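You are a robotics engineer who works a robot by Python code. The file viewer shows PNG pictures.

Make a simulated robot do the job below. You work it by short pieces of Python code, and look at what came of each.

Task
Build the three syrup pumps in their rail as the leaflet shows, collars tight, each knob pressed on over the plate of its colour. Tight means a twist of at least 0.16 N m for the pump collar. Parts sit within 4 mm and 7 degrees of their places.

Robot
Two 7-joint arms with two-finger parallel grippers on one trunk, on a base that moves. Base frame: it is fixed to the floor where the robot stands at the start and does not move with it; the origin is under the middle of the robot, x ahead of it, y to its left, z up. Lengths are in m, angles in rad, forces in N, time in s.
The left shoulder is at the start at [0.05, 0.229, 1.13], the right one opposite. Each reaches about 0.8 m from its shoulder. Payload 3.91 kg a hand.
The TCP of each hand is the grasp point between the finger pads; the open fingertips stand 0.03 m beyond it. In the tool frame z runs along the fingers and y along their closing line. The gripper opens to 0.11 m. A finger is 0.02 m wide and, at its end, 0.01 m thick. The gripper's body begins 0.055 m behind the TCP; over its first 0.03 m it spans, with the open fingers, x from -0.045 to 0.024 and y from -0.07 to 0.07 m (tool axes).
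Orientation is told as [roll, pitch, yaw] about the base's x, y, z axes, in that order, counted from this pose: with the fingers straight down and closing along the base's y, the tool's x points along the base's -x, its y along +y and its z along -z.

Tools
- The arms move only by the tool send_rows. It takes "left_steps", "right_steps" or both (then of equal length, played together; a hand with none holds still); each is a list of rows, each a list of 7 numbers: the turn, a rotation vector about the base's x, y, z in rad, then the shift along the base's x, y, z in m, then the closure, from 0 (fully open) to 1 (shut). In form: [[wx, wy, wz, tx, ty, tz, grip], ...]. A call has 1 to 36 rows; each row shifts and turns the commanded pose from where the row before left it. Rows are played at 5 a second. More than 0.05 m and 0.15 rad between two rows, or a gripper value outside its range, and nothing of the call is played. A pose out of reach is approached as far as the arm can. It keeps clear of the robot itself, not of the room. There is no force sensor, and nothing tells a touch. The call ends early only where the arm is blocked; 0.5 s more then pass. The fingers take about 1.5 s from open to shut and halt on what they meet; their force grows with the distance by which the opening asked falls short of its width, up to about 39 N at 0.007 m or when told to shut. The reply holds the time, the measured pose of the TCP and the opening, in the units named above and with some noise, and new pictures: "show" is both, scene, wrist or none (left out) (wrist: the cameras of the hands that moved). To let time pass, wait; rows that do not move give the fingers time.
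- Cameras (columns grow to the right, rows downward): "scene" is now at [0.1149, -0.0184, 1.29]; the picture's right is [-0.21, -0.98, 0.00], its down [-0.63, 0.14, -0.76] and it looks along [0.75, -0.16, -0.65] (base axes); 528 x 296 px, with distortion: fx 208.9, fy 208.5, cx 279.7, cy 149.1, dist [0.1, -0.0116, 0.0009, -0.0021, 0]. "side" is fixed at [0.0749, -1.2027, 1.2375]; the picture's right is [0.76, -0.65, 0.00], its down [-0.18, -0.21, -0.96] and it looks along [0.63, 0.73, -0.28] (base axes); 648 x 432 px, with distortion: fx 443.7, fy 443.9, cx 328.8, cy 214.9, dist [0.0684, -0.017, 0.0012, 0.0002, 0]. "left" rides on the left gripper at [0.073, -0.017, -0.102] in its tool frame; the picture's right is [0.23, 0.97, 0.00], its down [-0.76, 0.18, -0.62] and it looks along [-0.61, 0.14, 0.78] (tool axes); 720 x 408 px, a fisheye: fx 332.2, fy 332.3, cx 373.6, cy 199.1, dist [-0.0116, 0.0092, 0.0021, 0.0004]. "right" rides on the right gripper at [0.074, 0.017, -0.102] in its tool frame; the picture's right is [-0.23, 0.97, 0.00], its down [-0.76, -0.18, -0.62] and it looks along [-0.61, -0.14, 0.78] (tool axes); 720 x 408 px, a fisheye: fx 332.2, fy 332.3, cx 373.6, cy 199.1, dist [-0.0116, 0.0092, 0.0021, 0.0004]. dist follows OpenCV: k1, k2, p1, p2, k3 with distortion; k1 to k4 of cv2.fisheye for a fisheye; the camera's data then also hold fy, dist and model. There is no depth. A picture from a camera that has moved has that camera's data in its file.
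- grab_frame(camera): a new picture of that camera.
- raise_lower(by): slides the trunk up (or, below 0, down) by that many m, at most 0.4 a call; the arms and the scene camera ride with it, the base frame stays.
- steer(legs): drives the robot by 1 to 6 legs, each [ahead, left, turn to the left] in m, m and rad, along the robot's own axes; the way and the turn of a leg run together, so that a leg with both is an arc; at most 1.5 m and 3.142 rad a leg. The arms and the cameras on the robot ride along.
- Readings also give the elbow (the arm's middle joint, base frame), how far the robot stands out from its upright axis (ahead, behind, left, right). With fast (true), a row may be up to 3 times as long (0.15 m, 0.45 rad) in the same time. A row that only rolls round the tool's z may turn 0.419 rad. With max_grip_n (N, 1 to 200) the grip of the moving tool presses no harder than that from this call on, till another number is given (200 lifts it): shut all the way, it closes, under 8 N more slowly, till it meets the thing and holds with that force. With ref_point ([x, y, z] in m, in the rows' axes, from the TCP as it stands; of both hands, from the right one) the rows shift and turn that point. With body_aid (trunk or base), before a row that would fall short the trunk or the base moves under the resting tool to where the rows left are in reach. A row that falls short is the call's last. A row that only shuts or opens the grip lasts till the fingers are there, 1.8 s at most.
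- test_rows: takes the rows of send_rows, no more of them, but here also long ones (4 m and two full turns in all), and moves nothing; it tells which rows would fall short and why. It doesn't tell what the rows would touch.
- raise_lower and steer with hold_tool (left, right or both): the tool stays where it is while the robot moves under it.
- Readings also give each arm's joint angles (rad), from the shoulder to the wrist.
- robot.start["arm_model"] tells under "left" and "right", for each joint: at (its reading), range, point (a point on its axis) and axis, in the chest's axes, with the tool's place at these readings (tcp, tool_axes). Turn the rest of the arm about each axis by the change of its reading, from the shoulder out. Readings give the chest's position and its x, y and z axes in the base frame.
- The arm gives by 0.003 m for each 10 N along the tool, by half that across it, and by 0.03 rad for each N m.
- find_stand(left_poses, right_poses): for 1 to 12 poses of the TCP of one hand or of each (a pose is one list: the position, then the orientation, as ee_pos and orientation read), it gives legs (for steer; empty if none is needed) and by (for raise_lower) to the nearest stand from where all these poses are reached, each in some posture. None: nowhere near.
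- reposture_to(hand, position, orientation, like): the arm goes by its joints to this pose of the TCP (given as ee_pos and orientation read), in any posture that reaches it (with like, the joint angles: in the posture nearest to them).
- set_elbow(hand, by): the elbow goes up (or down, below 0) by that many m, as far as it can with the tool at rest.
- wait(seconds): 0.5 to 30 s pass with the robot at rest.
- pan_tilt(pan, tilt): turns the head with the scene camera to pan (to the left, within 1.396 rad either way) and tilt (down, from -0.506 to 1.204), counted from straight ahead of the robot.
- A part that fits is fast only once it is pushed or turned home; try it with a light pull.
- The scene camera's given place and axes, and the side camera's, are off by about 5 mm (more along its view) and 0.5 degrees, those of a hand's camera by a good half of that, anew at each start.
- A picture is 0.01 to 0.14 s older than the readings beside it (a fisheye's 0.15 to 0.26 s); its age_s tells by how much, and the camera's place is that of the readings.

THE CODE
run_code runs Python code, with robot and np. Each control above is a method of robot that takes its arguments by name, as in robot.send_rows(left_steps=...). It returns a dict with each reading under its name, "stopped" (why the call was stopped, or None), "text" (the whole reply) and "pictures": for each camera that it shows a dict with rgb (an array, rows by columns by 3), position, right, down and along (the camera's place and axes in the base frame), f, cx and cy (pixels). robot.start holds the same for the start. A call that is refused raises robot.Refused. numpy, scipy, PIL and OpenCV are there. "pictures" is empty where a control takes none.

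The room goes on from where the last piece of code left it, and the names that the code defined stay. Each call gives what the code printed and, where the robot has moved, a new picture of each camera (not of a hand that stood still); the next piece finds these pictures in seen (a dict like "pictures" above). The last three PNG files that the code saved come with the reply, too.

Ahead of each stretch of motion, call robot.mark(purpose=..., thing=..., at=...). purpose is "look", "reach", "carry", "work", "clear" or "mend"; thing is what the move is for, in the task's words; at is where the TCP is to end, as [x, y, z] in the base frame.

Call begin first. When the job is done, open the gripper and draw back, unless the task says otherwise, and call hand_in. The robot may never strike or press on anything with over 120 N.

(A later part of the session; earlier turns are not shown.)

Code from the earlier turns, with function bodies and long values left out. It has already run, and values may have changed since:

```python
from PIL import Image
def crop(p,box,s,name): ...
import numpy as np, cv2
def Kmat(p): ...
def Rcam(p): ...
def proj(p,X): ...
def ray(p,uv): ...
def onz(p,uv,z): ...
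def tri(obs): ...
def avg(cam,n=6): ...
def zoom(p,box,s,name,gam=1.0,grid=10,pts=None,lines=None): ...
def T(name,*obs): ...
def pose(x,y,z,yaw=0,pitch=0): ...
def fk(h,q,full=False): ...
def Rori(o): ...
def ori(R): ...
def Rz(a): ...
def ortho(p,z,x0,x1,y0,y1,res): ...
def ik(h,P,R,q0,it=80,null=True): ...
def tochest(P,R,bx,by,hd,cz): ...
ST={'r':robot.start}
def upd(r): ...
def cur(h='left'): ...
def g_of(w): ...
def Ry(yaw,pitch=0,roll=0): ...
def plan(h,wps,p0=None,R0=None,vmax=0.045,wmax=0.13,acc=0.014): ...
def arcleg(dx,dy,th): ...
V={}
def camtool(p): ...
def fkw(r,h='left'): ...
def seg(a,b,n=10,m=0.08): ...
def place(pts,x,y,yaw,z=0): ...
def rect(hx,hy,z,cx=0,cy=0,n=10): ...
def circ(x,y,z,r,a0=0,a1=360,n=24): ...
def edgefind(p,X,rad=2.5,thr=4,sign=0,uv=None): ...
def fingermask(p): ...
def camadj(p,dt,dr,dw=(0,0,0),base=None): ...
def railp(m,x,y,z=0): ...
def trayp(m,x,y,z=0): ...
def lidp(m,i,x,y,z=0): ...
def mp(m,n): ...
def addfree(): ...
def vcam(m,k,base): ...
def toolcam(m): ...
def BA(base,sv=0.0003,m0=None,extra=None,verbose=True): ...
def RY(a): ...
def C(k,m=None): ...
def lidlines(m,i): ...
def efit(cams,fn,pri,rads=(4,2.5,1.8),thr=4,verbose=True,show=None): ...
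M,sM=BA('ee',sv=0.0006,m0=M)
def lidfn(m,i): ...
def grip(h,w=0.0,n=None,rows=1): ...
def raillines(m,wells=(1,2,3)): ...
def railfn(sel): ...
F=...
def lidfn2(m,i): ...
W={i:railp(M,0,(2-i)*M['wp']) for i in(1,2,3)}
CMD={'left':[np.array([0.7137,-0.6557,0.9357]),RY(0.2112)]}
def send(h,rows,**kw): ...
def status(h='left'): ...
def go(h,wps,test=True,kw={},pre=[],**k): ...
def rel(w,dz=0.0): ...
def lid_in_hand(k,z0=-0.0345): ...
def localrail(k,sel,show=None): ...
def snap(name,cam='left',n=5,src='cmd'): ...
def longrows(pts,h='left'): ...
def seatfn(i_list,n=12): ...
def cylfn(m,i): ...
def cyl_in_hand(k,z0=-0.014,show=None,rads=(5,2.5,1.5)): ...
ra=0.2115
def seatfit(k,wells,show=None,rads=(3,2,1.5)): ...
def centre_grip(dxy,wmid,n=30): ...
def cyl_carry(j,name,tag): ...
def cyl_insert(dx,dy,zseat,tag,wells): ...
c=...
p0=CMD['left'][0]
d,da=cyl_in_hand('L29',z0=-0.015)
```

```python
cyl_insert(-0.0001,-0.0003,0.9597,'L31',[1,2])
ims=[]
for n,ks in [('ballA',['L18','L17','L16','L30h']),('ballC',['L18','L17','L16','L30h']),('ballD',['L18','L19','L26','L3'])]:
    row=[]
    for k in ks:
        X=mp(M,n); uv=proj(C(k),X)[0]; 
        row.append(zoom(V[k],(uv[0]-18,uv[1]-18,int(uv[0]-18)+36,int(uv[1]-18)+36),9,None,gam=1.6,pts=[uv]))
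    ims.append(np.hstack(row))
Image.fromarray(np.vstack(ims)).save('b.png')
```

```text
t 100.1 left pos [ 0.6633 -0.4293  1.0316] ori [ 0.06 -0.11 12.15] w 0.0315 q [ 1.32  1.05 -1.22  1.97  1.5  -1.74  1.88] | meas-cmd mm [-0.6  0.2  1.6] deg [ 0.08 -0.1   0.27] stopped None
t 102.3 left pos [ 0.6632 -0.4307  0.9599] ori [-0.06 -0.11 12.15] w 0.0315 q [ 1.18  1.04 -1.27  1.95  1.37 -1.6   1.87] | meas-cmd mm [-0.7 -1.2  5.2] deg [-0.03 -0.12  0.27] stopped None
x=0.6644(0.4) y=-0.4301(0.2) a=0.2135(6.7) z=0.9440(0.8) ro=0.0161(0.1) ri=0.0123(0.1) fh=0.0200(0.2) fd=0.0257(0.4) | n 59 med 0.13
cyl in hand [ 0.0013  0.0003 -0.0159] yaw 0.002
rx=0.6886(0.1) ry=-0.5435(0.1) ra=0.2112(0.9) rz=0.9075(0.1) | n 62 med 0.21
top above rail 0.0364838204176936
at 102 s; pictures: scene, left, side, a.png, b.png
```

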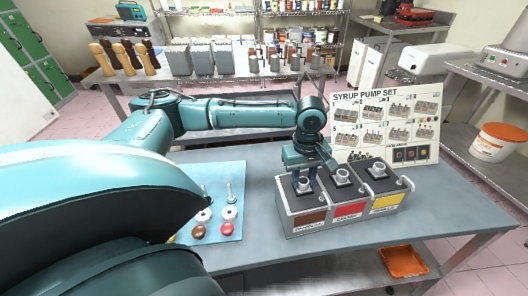

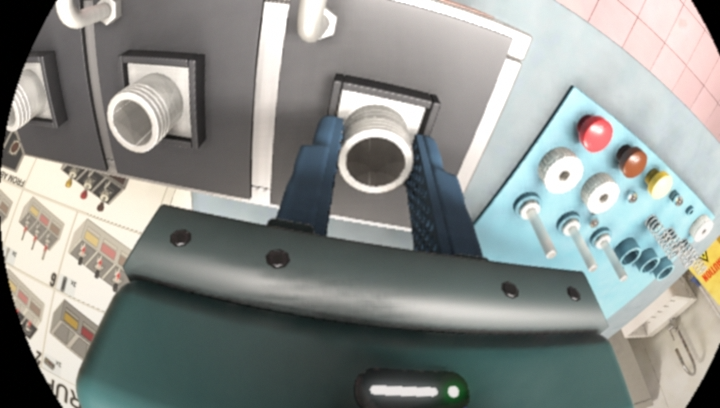

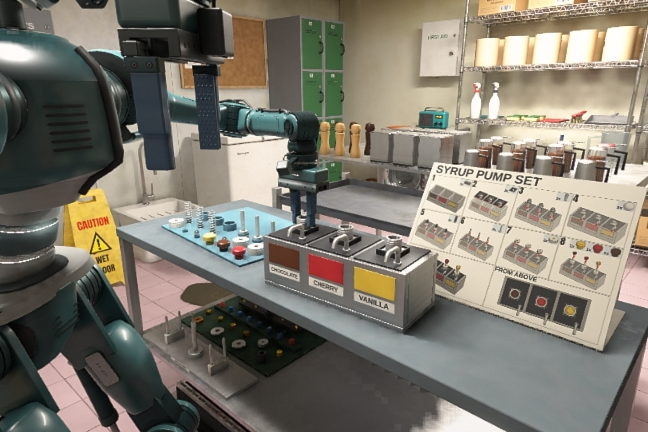

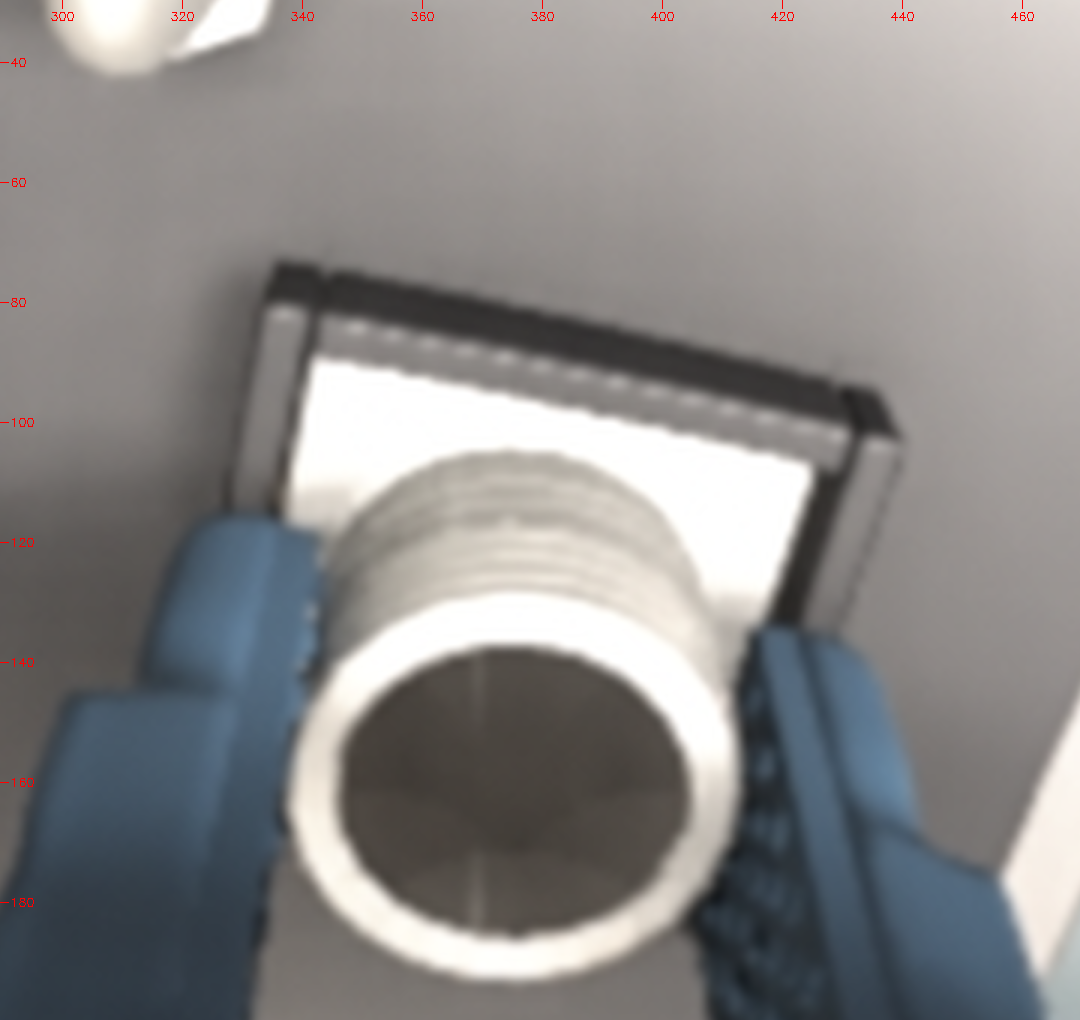

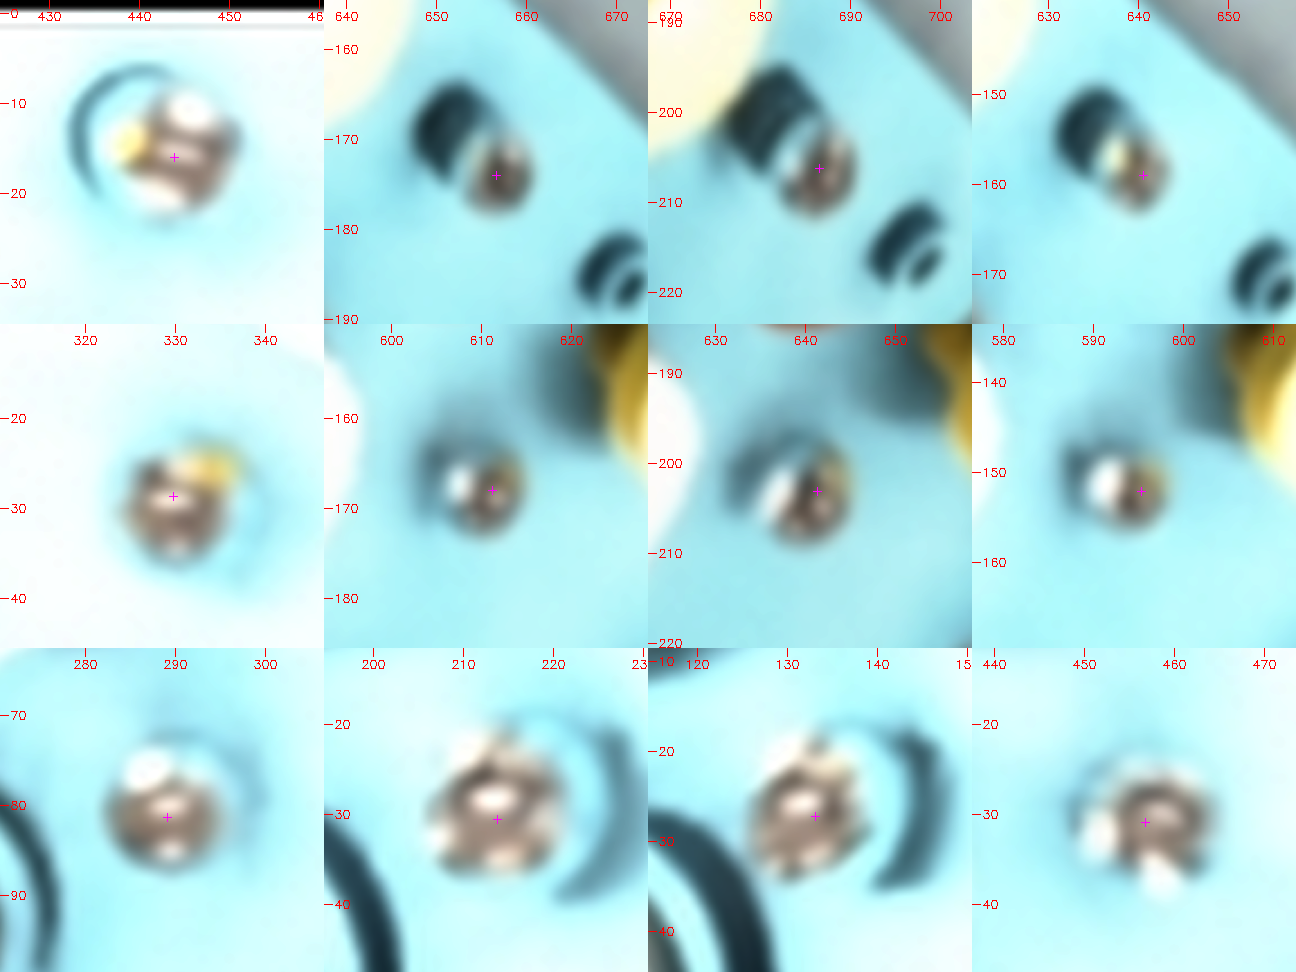

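```python
for k in ['L15','L16']: print(k,V[k]['tcp'])
O={}
for n in ['collar1','collar2','collar3']:
    c=mp(M,n); ks=['L18','L17','L30h','L31'] if n!='collar1' else ['L18','L19','L3']
    O[n]=efit([C(k) for k in ks],lambda m,i:[circ(m['x'],m['y'],m['z'],m['ri'],n=12),circ(m['x'],m['y'],m['z'],m['ro'],n=30)],dict(x=(c[0],.002),y=(c[1],.002),z=(0.814,.002),ri=(.006,.001),ro=(.024,.001)),rads=(2,1.5,1.2),show='a.png' if n=='collar2' else None)
def sil(p,c,r,n=20):
    v=c-p['position']; dist=np.linalg.norm(v); v=v/dist; a=np.cross(v,[0,0,1.]); a/=np.linalg.norm(a); b=np.cross(v,a); t=np.linspace(0,2*np.pi,n,endpoint=False)[:,None]
    return c+r*(np.cos(t)*a+np.sin(t)*b)
def ballfit(ks,c,sz=0.002,r=(0.0066,0.0005),show=None,rads=(2,1.5,1.2)):
    cs=[C(k) for k in ks]
    return efit(cs,lambda m,i:[sil(cs[i],np.array([m['x'],m['y'],m['z']]),m['r'])],dict(x=(c[0],.002),y=(c[1],.002),z=(c[2],sz),r=r),rads=rads,thr=8,show=show)
O['D']=ballfit(['L18','L19','L26','L3','L17'],[0.699,-0.1055,0.802],show='b.png')
O['C']=ballfit(['L18','L17','L31','L30h'],[0.640,-0.079,0.802])
O['A']=ballfit(['L18','L17','L31','L30h'],[0.599,0.011,0.81])
zoom(V['L30h'],(480,50,700,250),5,'c.png',grid=20,gam=1.4)
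```

```text
L15 [ 0.6647 -0.4298  0.9619]
L16 [ 0.6655 -0.4298  0.9434]
x=0.6008(0.1) y=0.1588(0.4) z=0.8156(0.4) ri=0.0052(0.1) ro=0.0241(0.1) | n 94 med 0.23
x=0.6622(0.1) y=-0.1381(0.1) z=0.8131(0.1) ri=0.0055(0.1) ro=0.0239(0.1) | n 148 med 0.30
x=0.6660(0.1) y=-0.2137(0.1) z=0.8127(0.2) ri=0.0053(0.1) ro=0.0239(0.1) | n 143 med 0.27
x=0.6991(0.1) y=-0.1053(0.1) z=0.8024(0.2) r=0.0068(0.1) | n 56 med 0.30
x=0.6415(0.1) y=-0.0778(0.2) z=0.8022(0.3) r=0.0067(0.1) | n 58 med 0.25
x=0.5995(0.2) y=0.0096(0.2) z=0.8101(0.3) r=0.0070(0.1) | n 59 med 0.23
at 102 s; pictures: a.png, b.png, c.png
```

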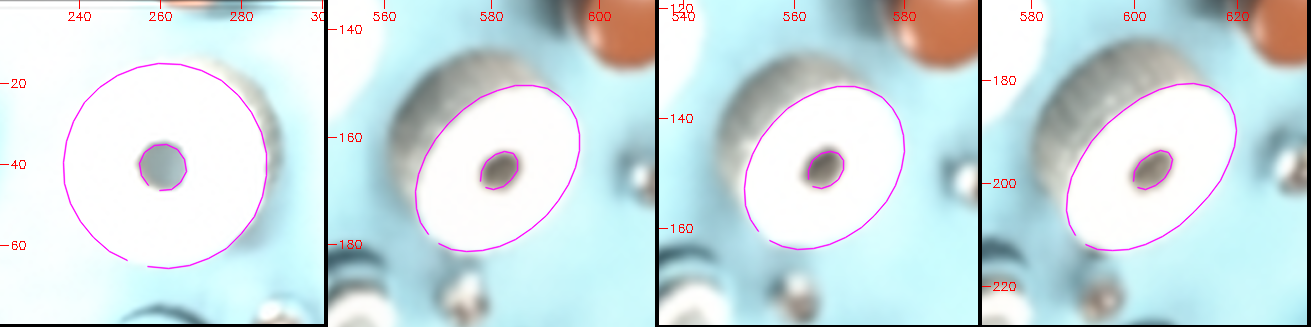

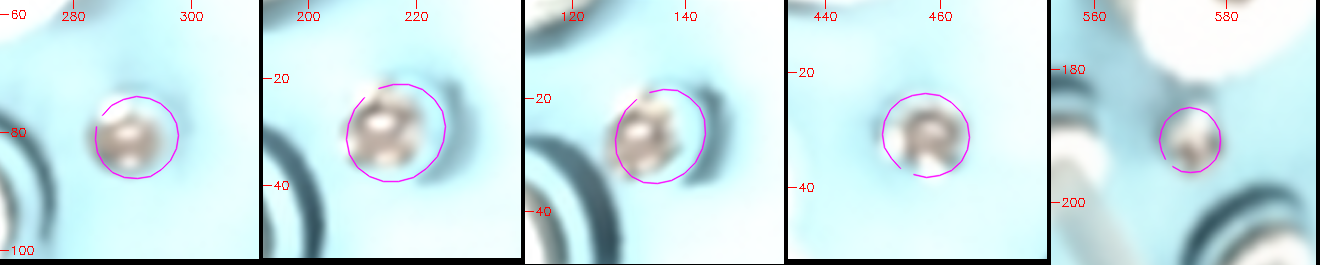

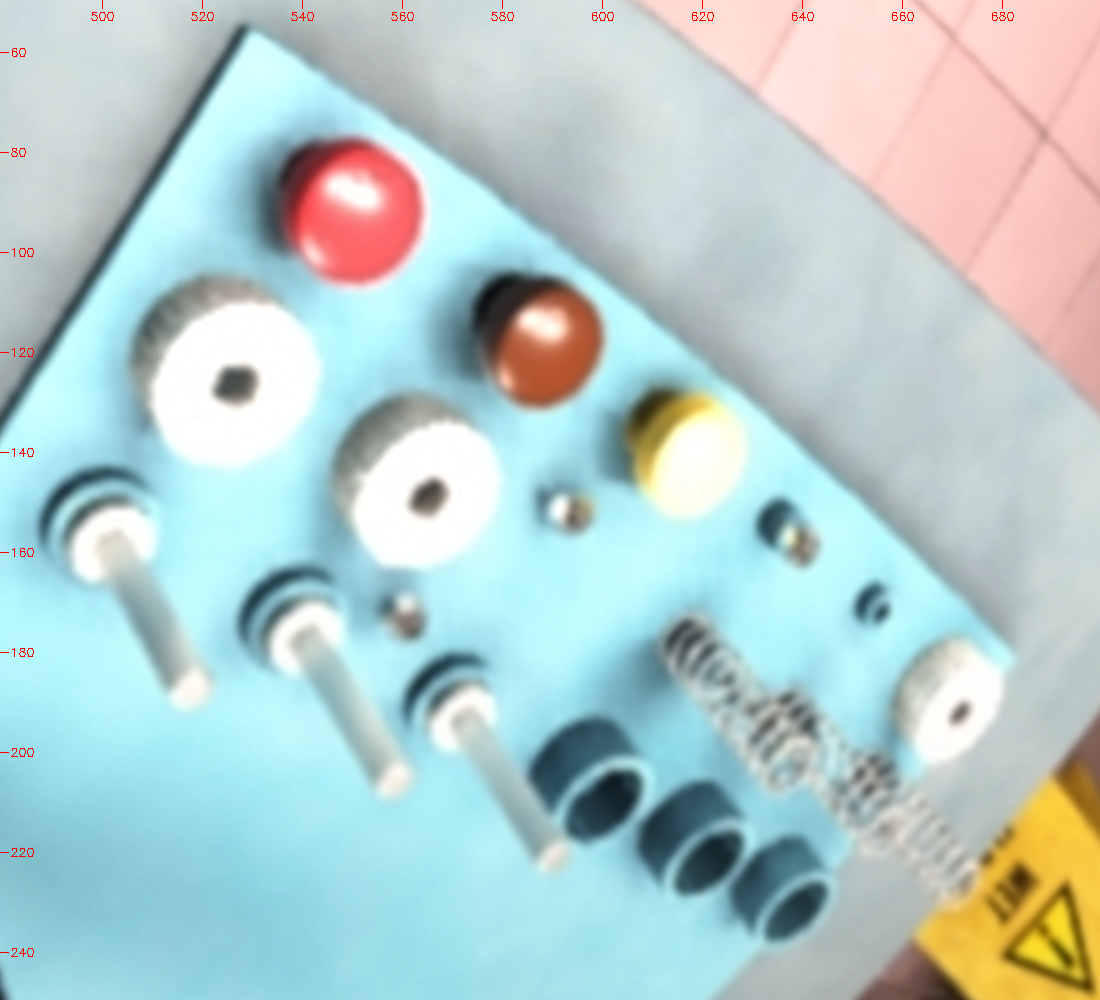

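```python
robot.mark(purpose='clear',thing='pump cylinder in the chocolate lid',at=[0.664,-0.4295,1.0])
send('left',rel(0.05,0.005))
snap('L32')
p0=CMD['left'][0]; b=np.array([O['D']['x'],O['D']['y']+0.004])
robot.mark(purpose='reach',thing='valve ball (farthest on the tray)',at=[*b,0.827])
go('left',[dict(p=[p0[0],p0[1],1.01],b=0.02),dict(p=[b[0],b[1],0.975],R=Ry(90),w=0.027,b=0.04),dict(p=[*b,0.90],b=0),dict(p=[*b,0.862],v=0.012)])
p=snap('L33')
g=ballfit(['L33'],[O['D']['x'],O['D']['y'],0.802],sz=0.0003,r=(0.007,0.0003),rads=(3,2,1.5),show='b.png')
def fingerprint(P,R,w,z):
    out=[]
    for s in(1,-1):
        c=[(0.01,s*w/2,0),(-0.01,s*w/2,0),(-0.01,s*(w/2+0.01),0),(0.01,s*(w/2+0.01),0),(0.01,s*w/2,0)]
        q=np.array(c)@R.T+P; q[:,2]=z; out.append(q)
    return out
zoom(p,(270,0,480,200),5,'a.png',grid=20,gam=1.6,lines=[proj(C('L33'),l) for l in fingerprint(p['tcp'],p['Rt'],0.027,0.797)])
```

```text
t 103.0 left pos [ 0.663  -0.4294  0.9592] ori [-0.06 -0.11 12.15] w 0.0503 q [ 1.18  1.04 -1.27  1.95  1.37 -1.6   1.87] | meas-cmd mm [-0.9  0.1 -0.5] deg [-0.03 -0.12  0.27] stopped None
t 107.3 left pos [ 0.6994 -0.1025  0.8633] ori [-0.29  0.17 90.01] w 0.0276 q [ 1.    1.89 -1.72  1.96  1.46 -0.87  2.46] | meas-cmd mm [ 0.3 -1.2  1.3] deg [-0.17 -0.29  0.01] stopped None
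x=0.6994(0.2) y=-0.1062(0.3) z=0.8020(0.3) r=0.0070(0.1) | n 7 med 0.48
at 107 s; pictures: scene, left, side, b.png, a.png
```

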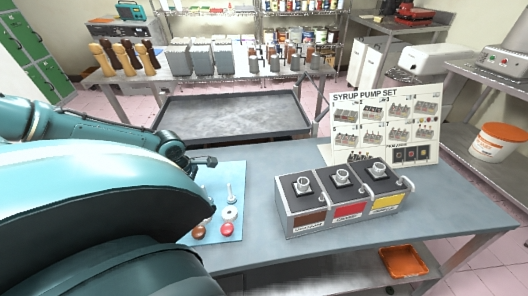

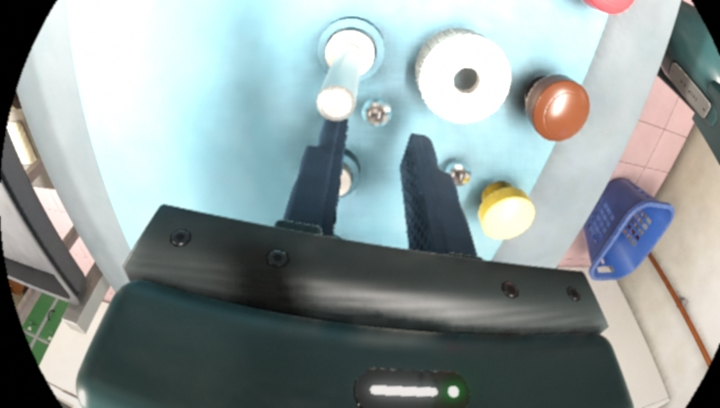

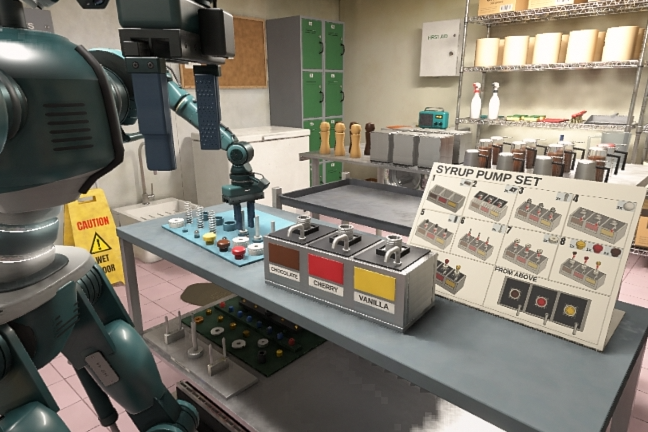

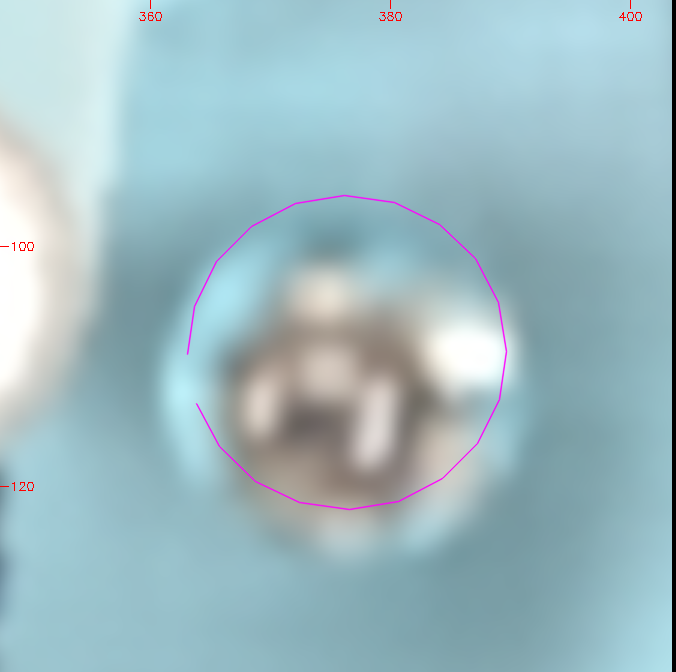

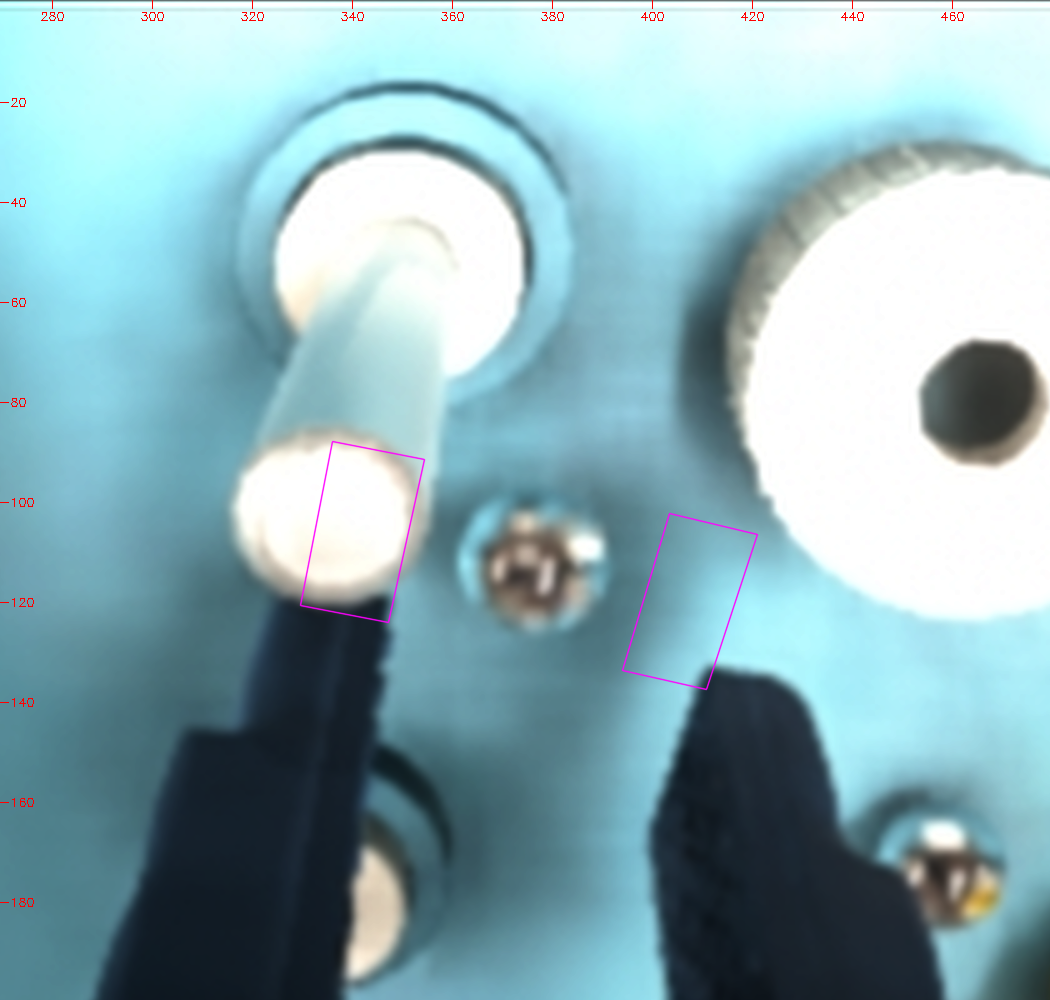

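```python
b=onz(C('L33'),(376.2,111.6),0.802); print(b, onz(C('L33'),(457.7,172.3),0.802))
O['C2']=onz(C('L33'),(457.7,172.3),0.802)
off=V['L33']['tcp']-V['L33']['cmd']
t=np.array([b[0],b[1]+0.003])-off[:2]
go('left',[dict(p=[*t,0.84],v=0.008,b=0.003),dict(p=[*t,0.8262],v=0.005)],test=False)
p=snap('L34'); a=zoom(p,(310,80,440,190),5,None,grid=20,gam=1.2)
grip('left',0.0,n=14)
p=snap('L35'); b_=zoom(p,(310,80,440,190),5,None,grid=20,gam=1.2)
Image.fromarray(np.hstack([a,b_])).save('a.png')
```

```text
[ 0.6991 -0.1047  0.802 ] [ 0.6422 -0.0784  0.802 ]
t 108.8 left pos [ 0.698  -0.1021  0.8278] ori [-0.29  0.06 89.9 ] w 0.0276 q [ 0.97  1.8  -1.78  1.89  1.42 -0.77  2.49] | meas-cmd mm [-1.1 -0.7  1.6] deg [-0.06 -0.29 -0.1 ] stopped None
t 110.4 left pos [ 0.698  -0.1021  0.8277] ori [ 0.    0.   90.07] w 0.0147 q [ 0.97  1.8  -1.78  1.89  1.43 -0.77  2.49] | meas-cmd mm [-1.1 -0.7  1.5] deg [0.   0.   0.07] stopped None
at 110 s; pictures: scene, left, side, a.png
```

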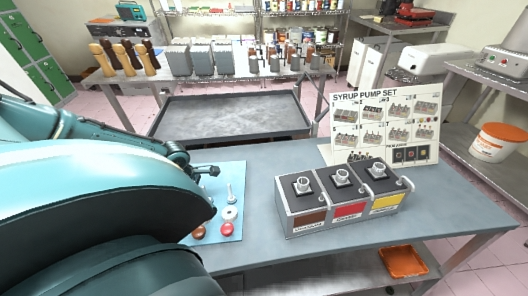

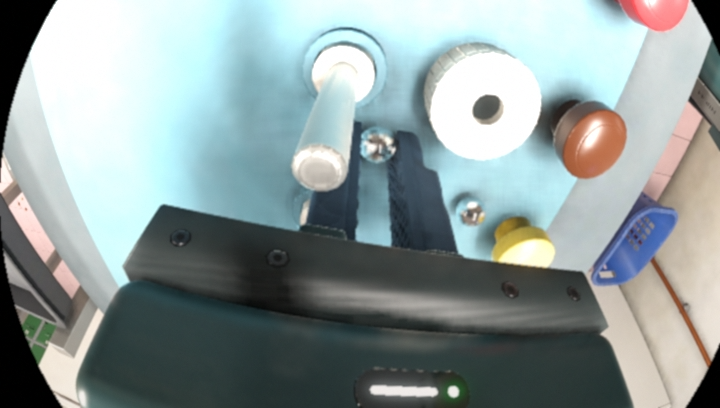

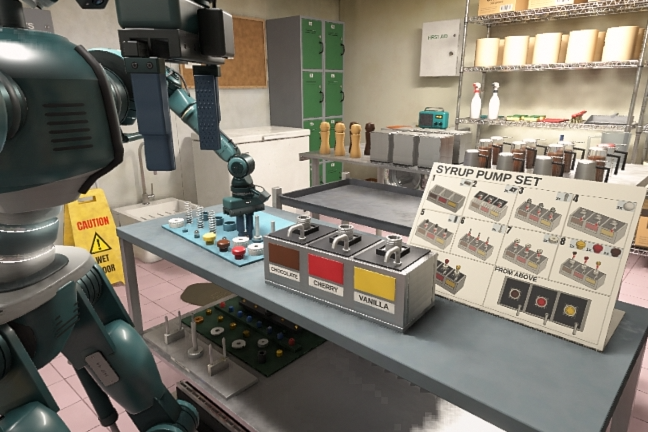

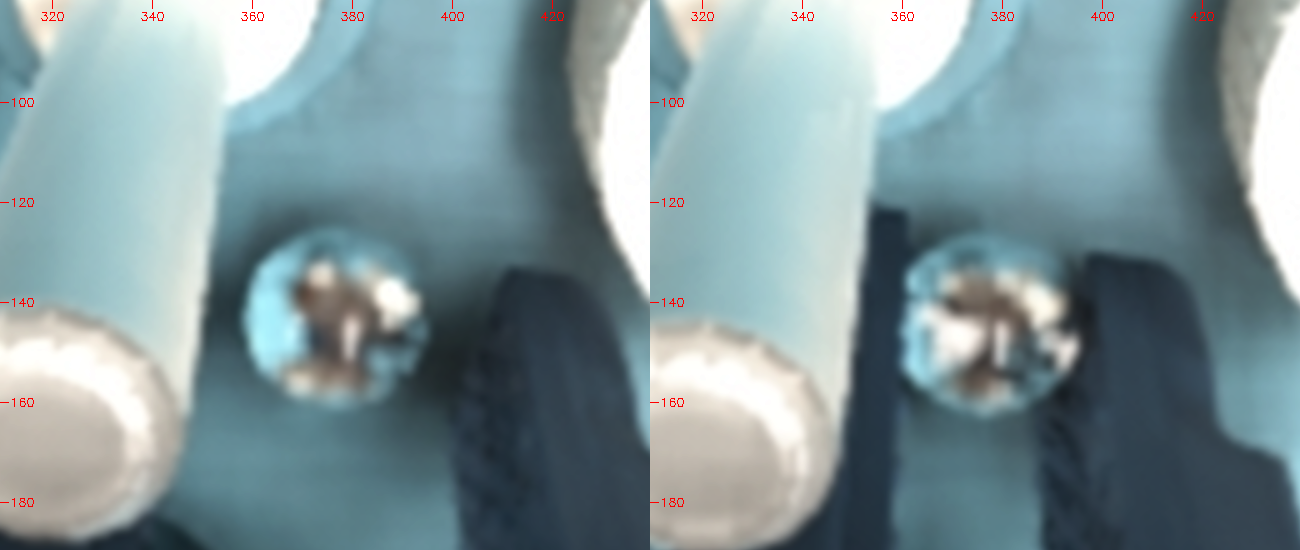

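```python
TC=toolcam(M); TC['cam']='left'
def intool(uv,z):
    return onz(TC,uv,z)
bt=intool((377.6,144.6),0.0248); print('ball in tool',bt)
def ringfit(k,j,z=0.9443,show=None,rads=(4,2,1.5),sz=0.0015):
    c=NK.get(j,W[j])
    g=efit([C(k)],lambda m,i:[circ(m['x'],m['y'],m['z'],0.0158,n=40),circ(m['x'],m['y'],m['z'],0.0123,n=40)],dict(x=(c[0],.002),y=(c[1],.002),z=(z,sz)),rads=rads,show=show,thr=10)
    return np.array([g['x'],g['y'],g['z']])
NK={}
for j,ks in [(1,['L32']),(2,['L32','L30h']),(3,['L27h','L28','L30h'])]:
    for k in ks: ringfit(k,j,sz=0.0005)
NK={1:np.array([0.6645,-0.4295]),2:np.array([0.689,-0.5428]),3:np.array([0.7135,-0.656])}
Rw=RY(0.211); t=NK[3]-(Rw@bt)[:2]
robot.mark(purpose='carry',thing='valve ball into the vanilla cylinder',at=[*t,0.977])
p0=CMD['left'][0]
go('left',[dict(p=[p0[0],p0[1],0.87],v=0.02,b=0),dict(p=[p0[0],p0[1],0.97],b=0.04),dict(p=[0.69,-0.36,1.02],R=Ry(40),b=0.08),dict(p=[*t,1.02],R=Rw,b=0.02),dict(p=[*t,0.988],v=0.012)],acc=0.01)
p=snap('L36'); r_=ringfit('L36',3,show='b.png')
print('ball',p['tcp']+p['Rt']@bt)
zoom(p,(310,70,440,190),7,'a.png',grid=20,pts=proj(TC,bt))
```

```text
ball in tool [0.0027 0.0007 0.0248]
x=0.6643(0.1) y=-0.4287(0.1) z=0.9453(0.2) | n 78 med 0.30
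x=0.6892(0.2) y=-0.5421(0.2) z=0.9456(0.3) | n 79 med 0.46
x=0.6885(0.2) y=-0.5430(0.2) z=0.9444(0.4) | n 76 med 0.36
x=0.7138(0.2) y=-0.6547(0.2) z=0.9445(0.4) | n 77 med 0.38
x=0.7140(0.2) y=-0.6564(0.2) z=0.9462(0.3) | n 78 med 0.46
x=0.7135(0.3) y=-0.6549(0.4) z=0.9442(0.4) | n 72 med 0.37
t 115.6 left pos [ 0.7159 -0.6575  0.9873] ori [-0.23  0.23 12.49] w 0.0147 q [ 1.4   0.26 -1.29  0.85  1.3  -1.63  1.56] | meas-cmd mm [-0.4 -1.4 -0.7] deg [-0.27  0.18  0.4 ] stopped None
x=0.7155(0.3) y=-0.6555(0.2) z=0.9427(0.8) | n 30 med 0.22
ball [ 0.7134 -0.6564  0.9631]
at 116 s; pictures: scene, left, side, b.png, a.png
```

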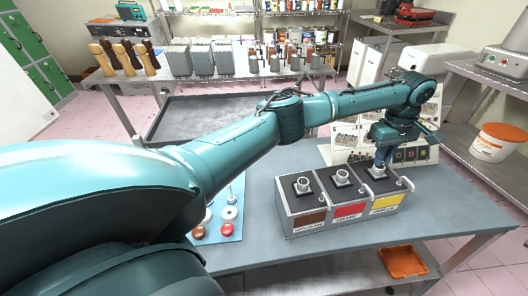

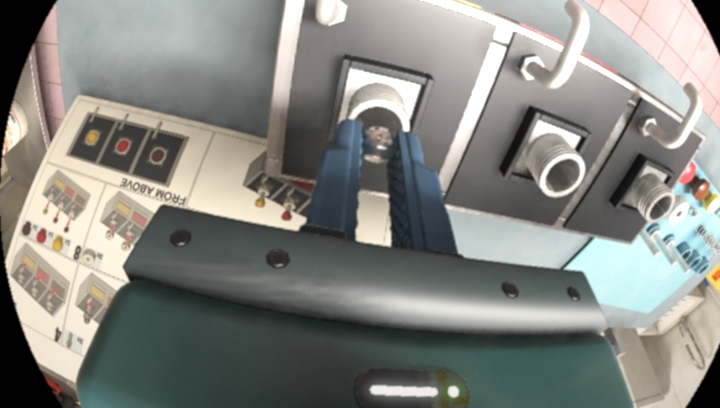

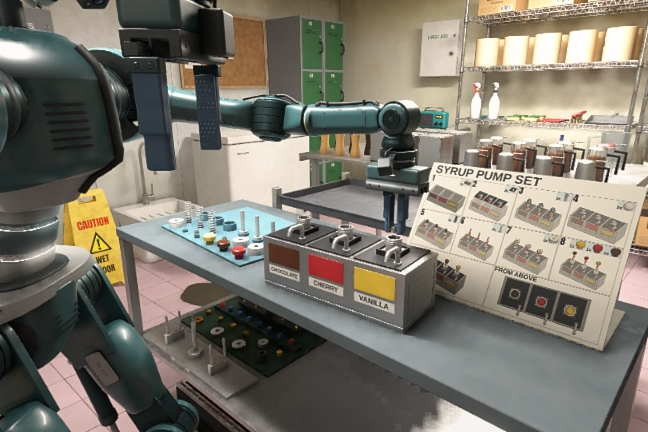

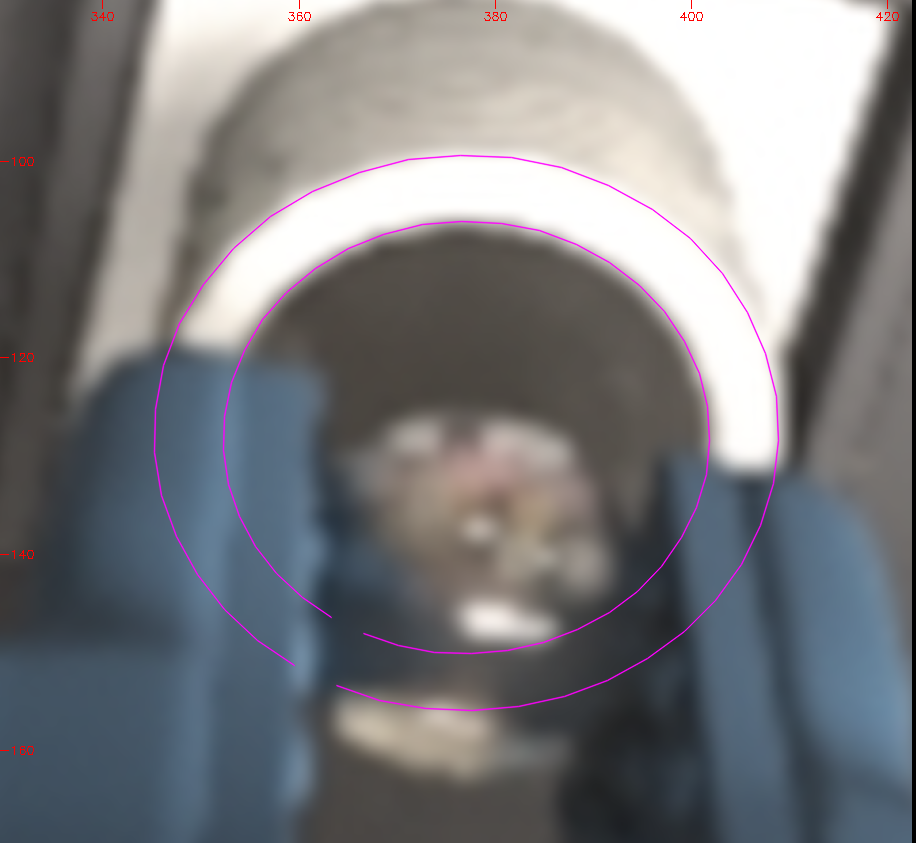

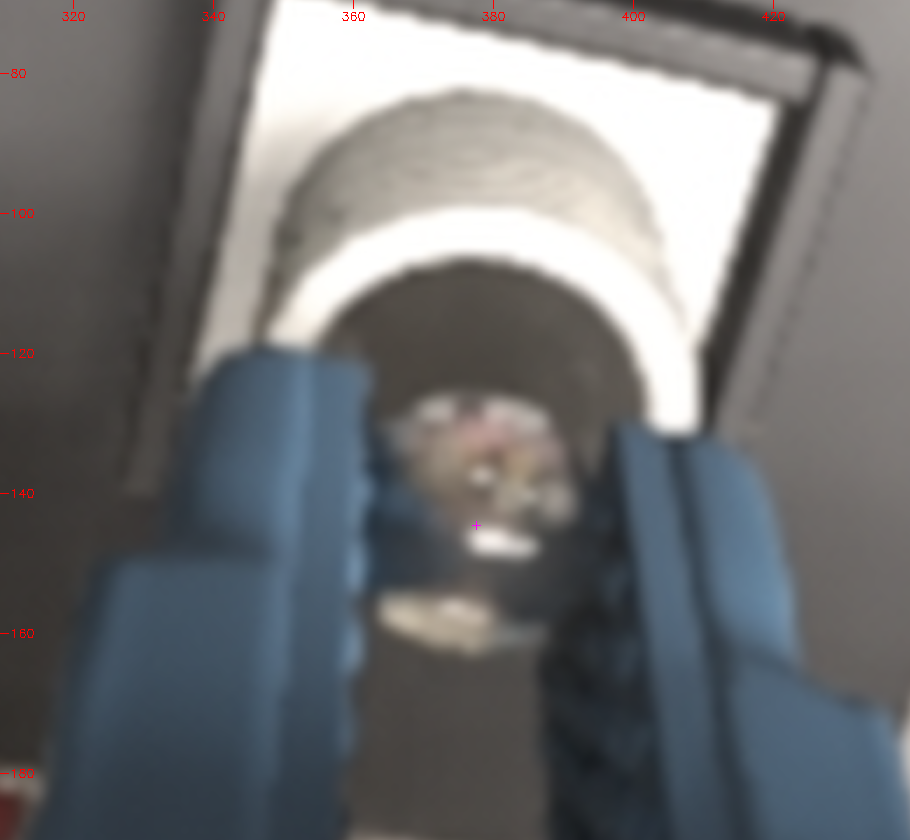

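```python
def ball_drop(dx,dy,tag,name):
    p0=CMD['left'][0]+[dx,dy,0]
    go('left',[dict(p=[p0[0],p0[1],0.9768],v=0.005)],test=False)
    robot.mark(purpose='clear',thing='valve ball in the %s cylinder'%name,at=[p0[0],p0[1],1.01])
    send('left',[[0,0,0,0,0,0,g_of(0.028)]])
    p=snap(tag); zoom(p,(290,70,460,200),6,'a.png',grid=20,gam=0.8)
ball_drop(0.0011,0.0006,'L37','vanilla')
p0=CMD['left'][0]; b=O['C2']
robot.mark(purpose='reach',thing='valve ball (loose, by the yellow knob)',at=[*b[:2],0.827])
go('left',[dict(p=[p0[0],p0[1],1.02],b=0.02),dict(p=[0.68,-0.36,1.02],R=Ry(0),b=0.1),dict(p=[b[0],b[1],0.97],R=Ry(-20),b=0.05),dict(p=[*b[:2],0.90],b=0),dict(p=[*b[:2],0.856],v=0.012)])
p=snap('L38')
zoom(p,(270,0,480,200),5,'b.png',grid=20,gam=1.6,lines=[proj(C('L38'),l) for l in fingerprint(p['tcp'],p['Rt'],0.028,0.797)+[sil(C('L38'),b,0.008)]])
```

```text
t 116.5 left pos [ 0.7153 -0.6573  0.9777] ori [-0.34  0.23 12.49] w 0.0147 q [ 1.39  0.26 -1.3   0.84  1.29 -1.61  1.56] | meas-cmd mm [-2.1 -1.8  0.9] deg [-0.38  0.15  0.4 ] stopped None
t 117.0 left pos [ 0.7152 -0.6576  0.9777] ori [-0.34  0.17 12.03] w 0.0275 q [ 1.39  0.26 -1.3   0.85  1.29 -1.61  1.55] | meas-cmd mm [-2.2 -2.1  0.9] deg [-0.37  0.1  -0.06] stopped None
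t 121.8 left pos [ 0.6404 -0.0792  0.8548] ori [ -0.17  -0.11 -20.11] w 0.0276 q [ 1.1   2.03 -1.91  2.11  1.33 -0.81  0.57] | meas-cmd mm [-1.8 -0.8 -1.2] deg [-0.2  -0.05 -0.11] stopped None
at 122 s; pictures: scene, left, side, a.png, b.png
```

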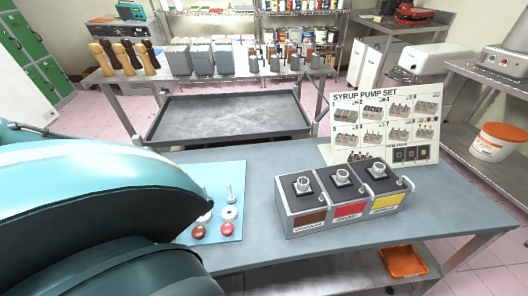

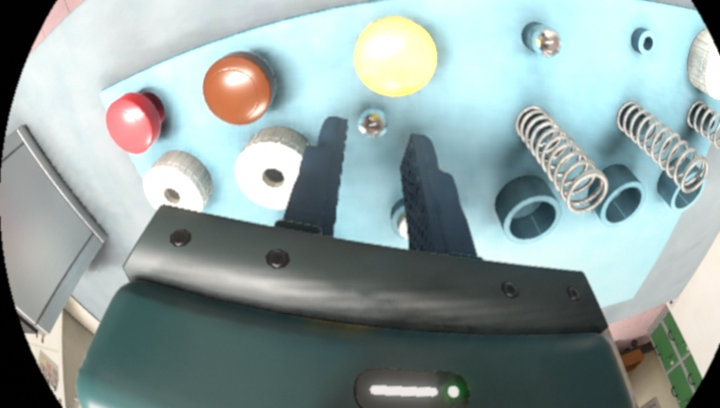

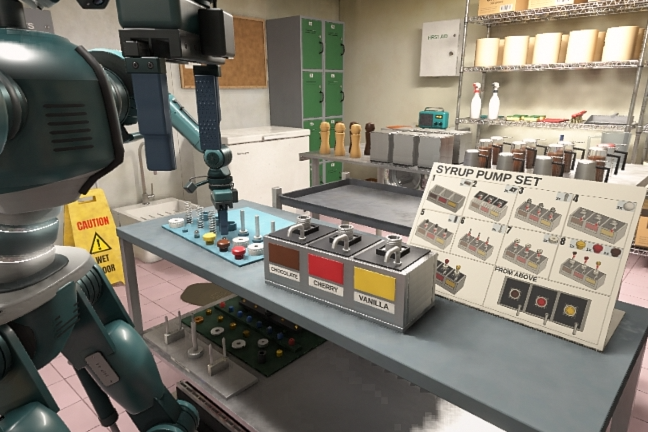

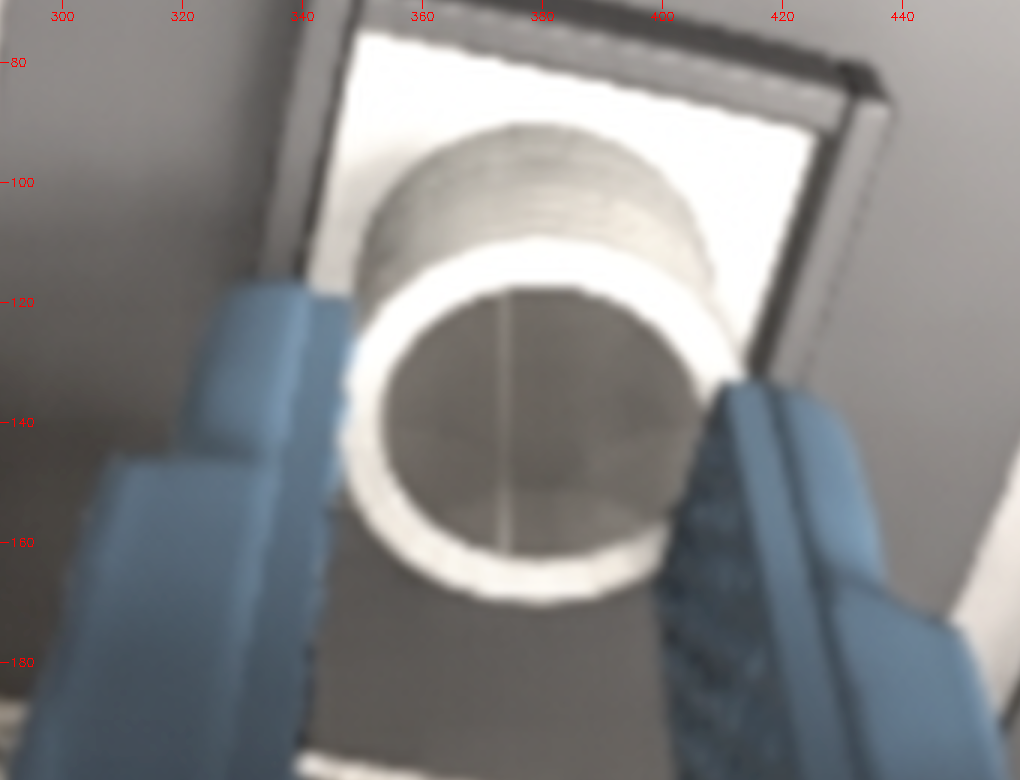

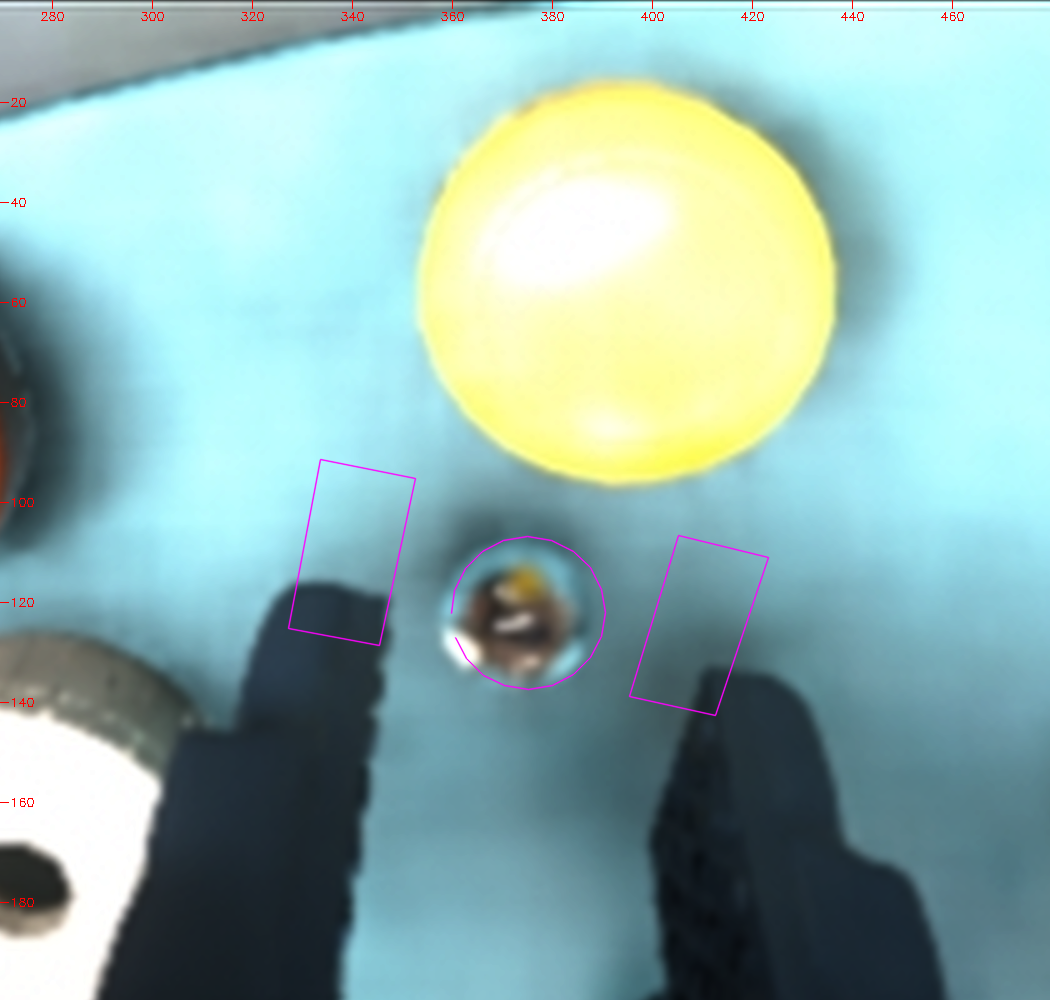

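```python
def ball_pick(k,uv,zc,ztcp):
    b=onz(C(k),uv,zc); off=V[k]['tcp']-V[k]['cmd']; t=b[:2]-off[:2]; print('ball',b)
    go('left',[dict(p=[*t,ztcp+0.014],v=0.008,b=0.003),dict(p=[*t,ztcp],v=0.005)],test=False)
    grip('left',0.0,n=14)
    p=snap(k+'g'); assert 0.0125<p['w']<0.0165
    zoom(p,(310,80,440,190),5,'c.png',grid=20,pts=proj(TC,[(0,0,ztcp+0.0005-zc)]))
def ball_carry(j,name,bt,tag):
    t=NK[j]-(Rw@bt)[:2]+[0.0006,0.0004]
    robot.mark(purpose='carry',thing='valve ball into the %s cylinder'%name,at=[*t,0.977])
    p0=CMD['left'][0]
    via=[dict(p=[0.675,-0.33,1.02],R=Ry(5),b=0.08)]
    go('left',[dict(p=[p0[0],p0[1],0.86],v=0.02,b=0),dict(p=[p0[0],p0[1],0.97],b=0.04),*via,dict(p=[*t,1.02],R=Rw,b=0.02),dict(p=[*t,0.986],v=0.012)],acc=0.01)
    p=snap(tag); r_=ringfit(tag,j,sz=0.0005); bw=p['tcp']+p['Rt']@bt
    print('ring-ball',r_-bw)
    zoom(p,(310,70,440,190),7,'a.png',grid=20,pts=proj(TC,bt))
    return r_-bw
ball_pick('L38',(372.8,122),0.802,0.8265)
e=ball_carry(2,'cherry',np.array([0,0.0003,0.025]),'L39')
```

```text
ball [ 0.642  -0.0796  0.802 ]
t 123.0 left pos [ 0.6408 -0.0802  0.8283] ori [ -0.17  -0.11 -20.05] w 0.0275 q [ 1.09  1.94 -1.98  2.05  1.27 -0.72  0.64] | meas-cmd mm [-1.5 -0.8  1.8] deg [-0.2  -0.05 -0.05] stopped None
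t 124.5 left pos [ 0.641  -0.0801  0.8283] ori [  0.06   0.   -19.94] w 0.0148 q [ 1.08  1.94 -1.98  2.05  1.27 -0.73  0.64] | meas-cmd mm [-1.3 -0.7  1.8] deg [ 0.05 -0.02  0.06] stopped None
t 129.1 left pos [ 0.6881 -0.5444  0.9849] ori [-0.23  0.11 12.32] w 0.0148 q [ 1.29  0.68 -1.26  1.53  1.34 -1.69  1.8 ] | meas-cmd mm [-1.6 -1.7 -1.1] deg [-0.25  0.06  0.23] stopped None
x=0.6905(0.2) y=-0.5431(0.2) z=0.9446(0.5) | n 23 med 0.21
ring-ball [ 0.0013 -0.0003 -0.0162]
at 129 s; pictures: scene, left, side, c.png, a.png
```

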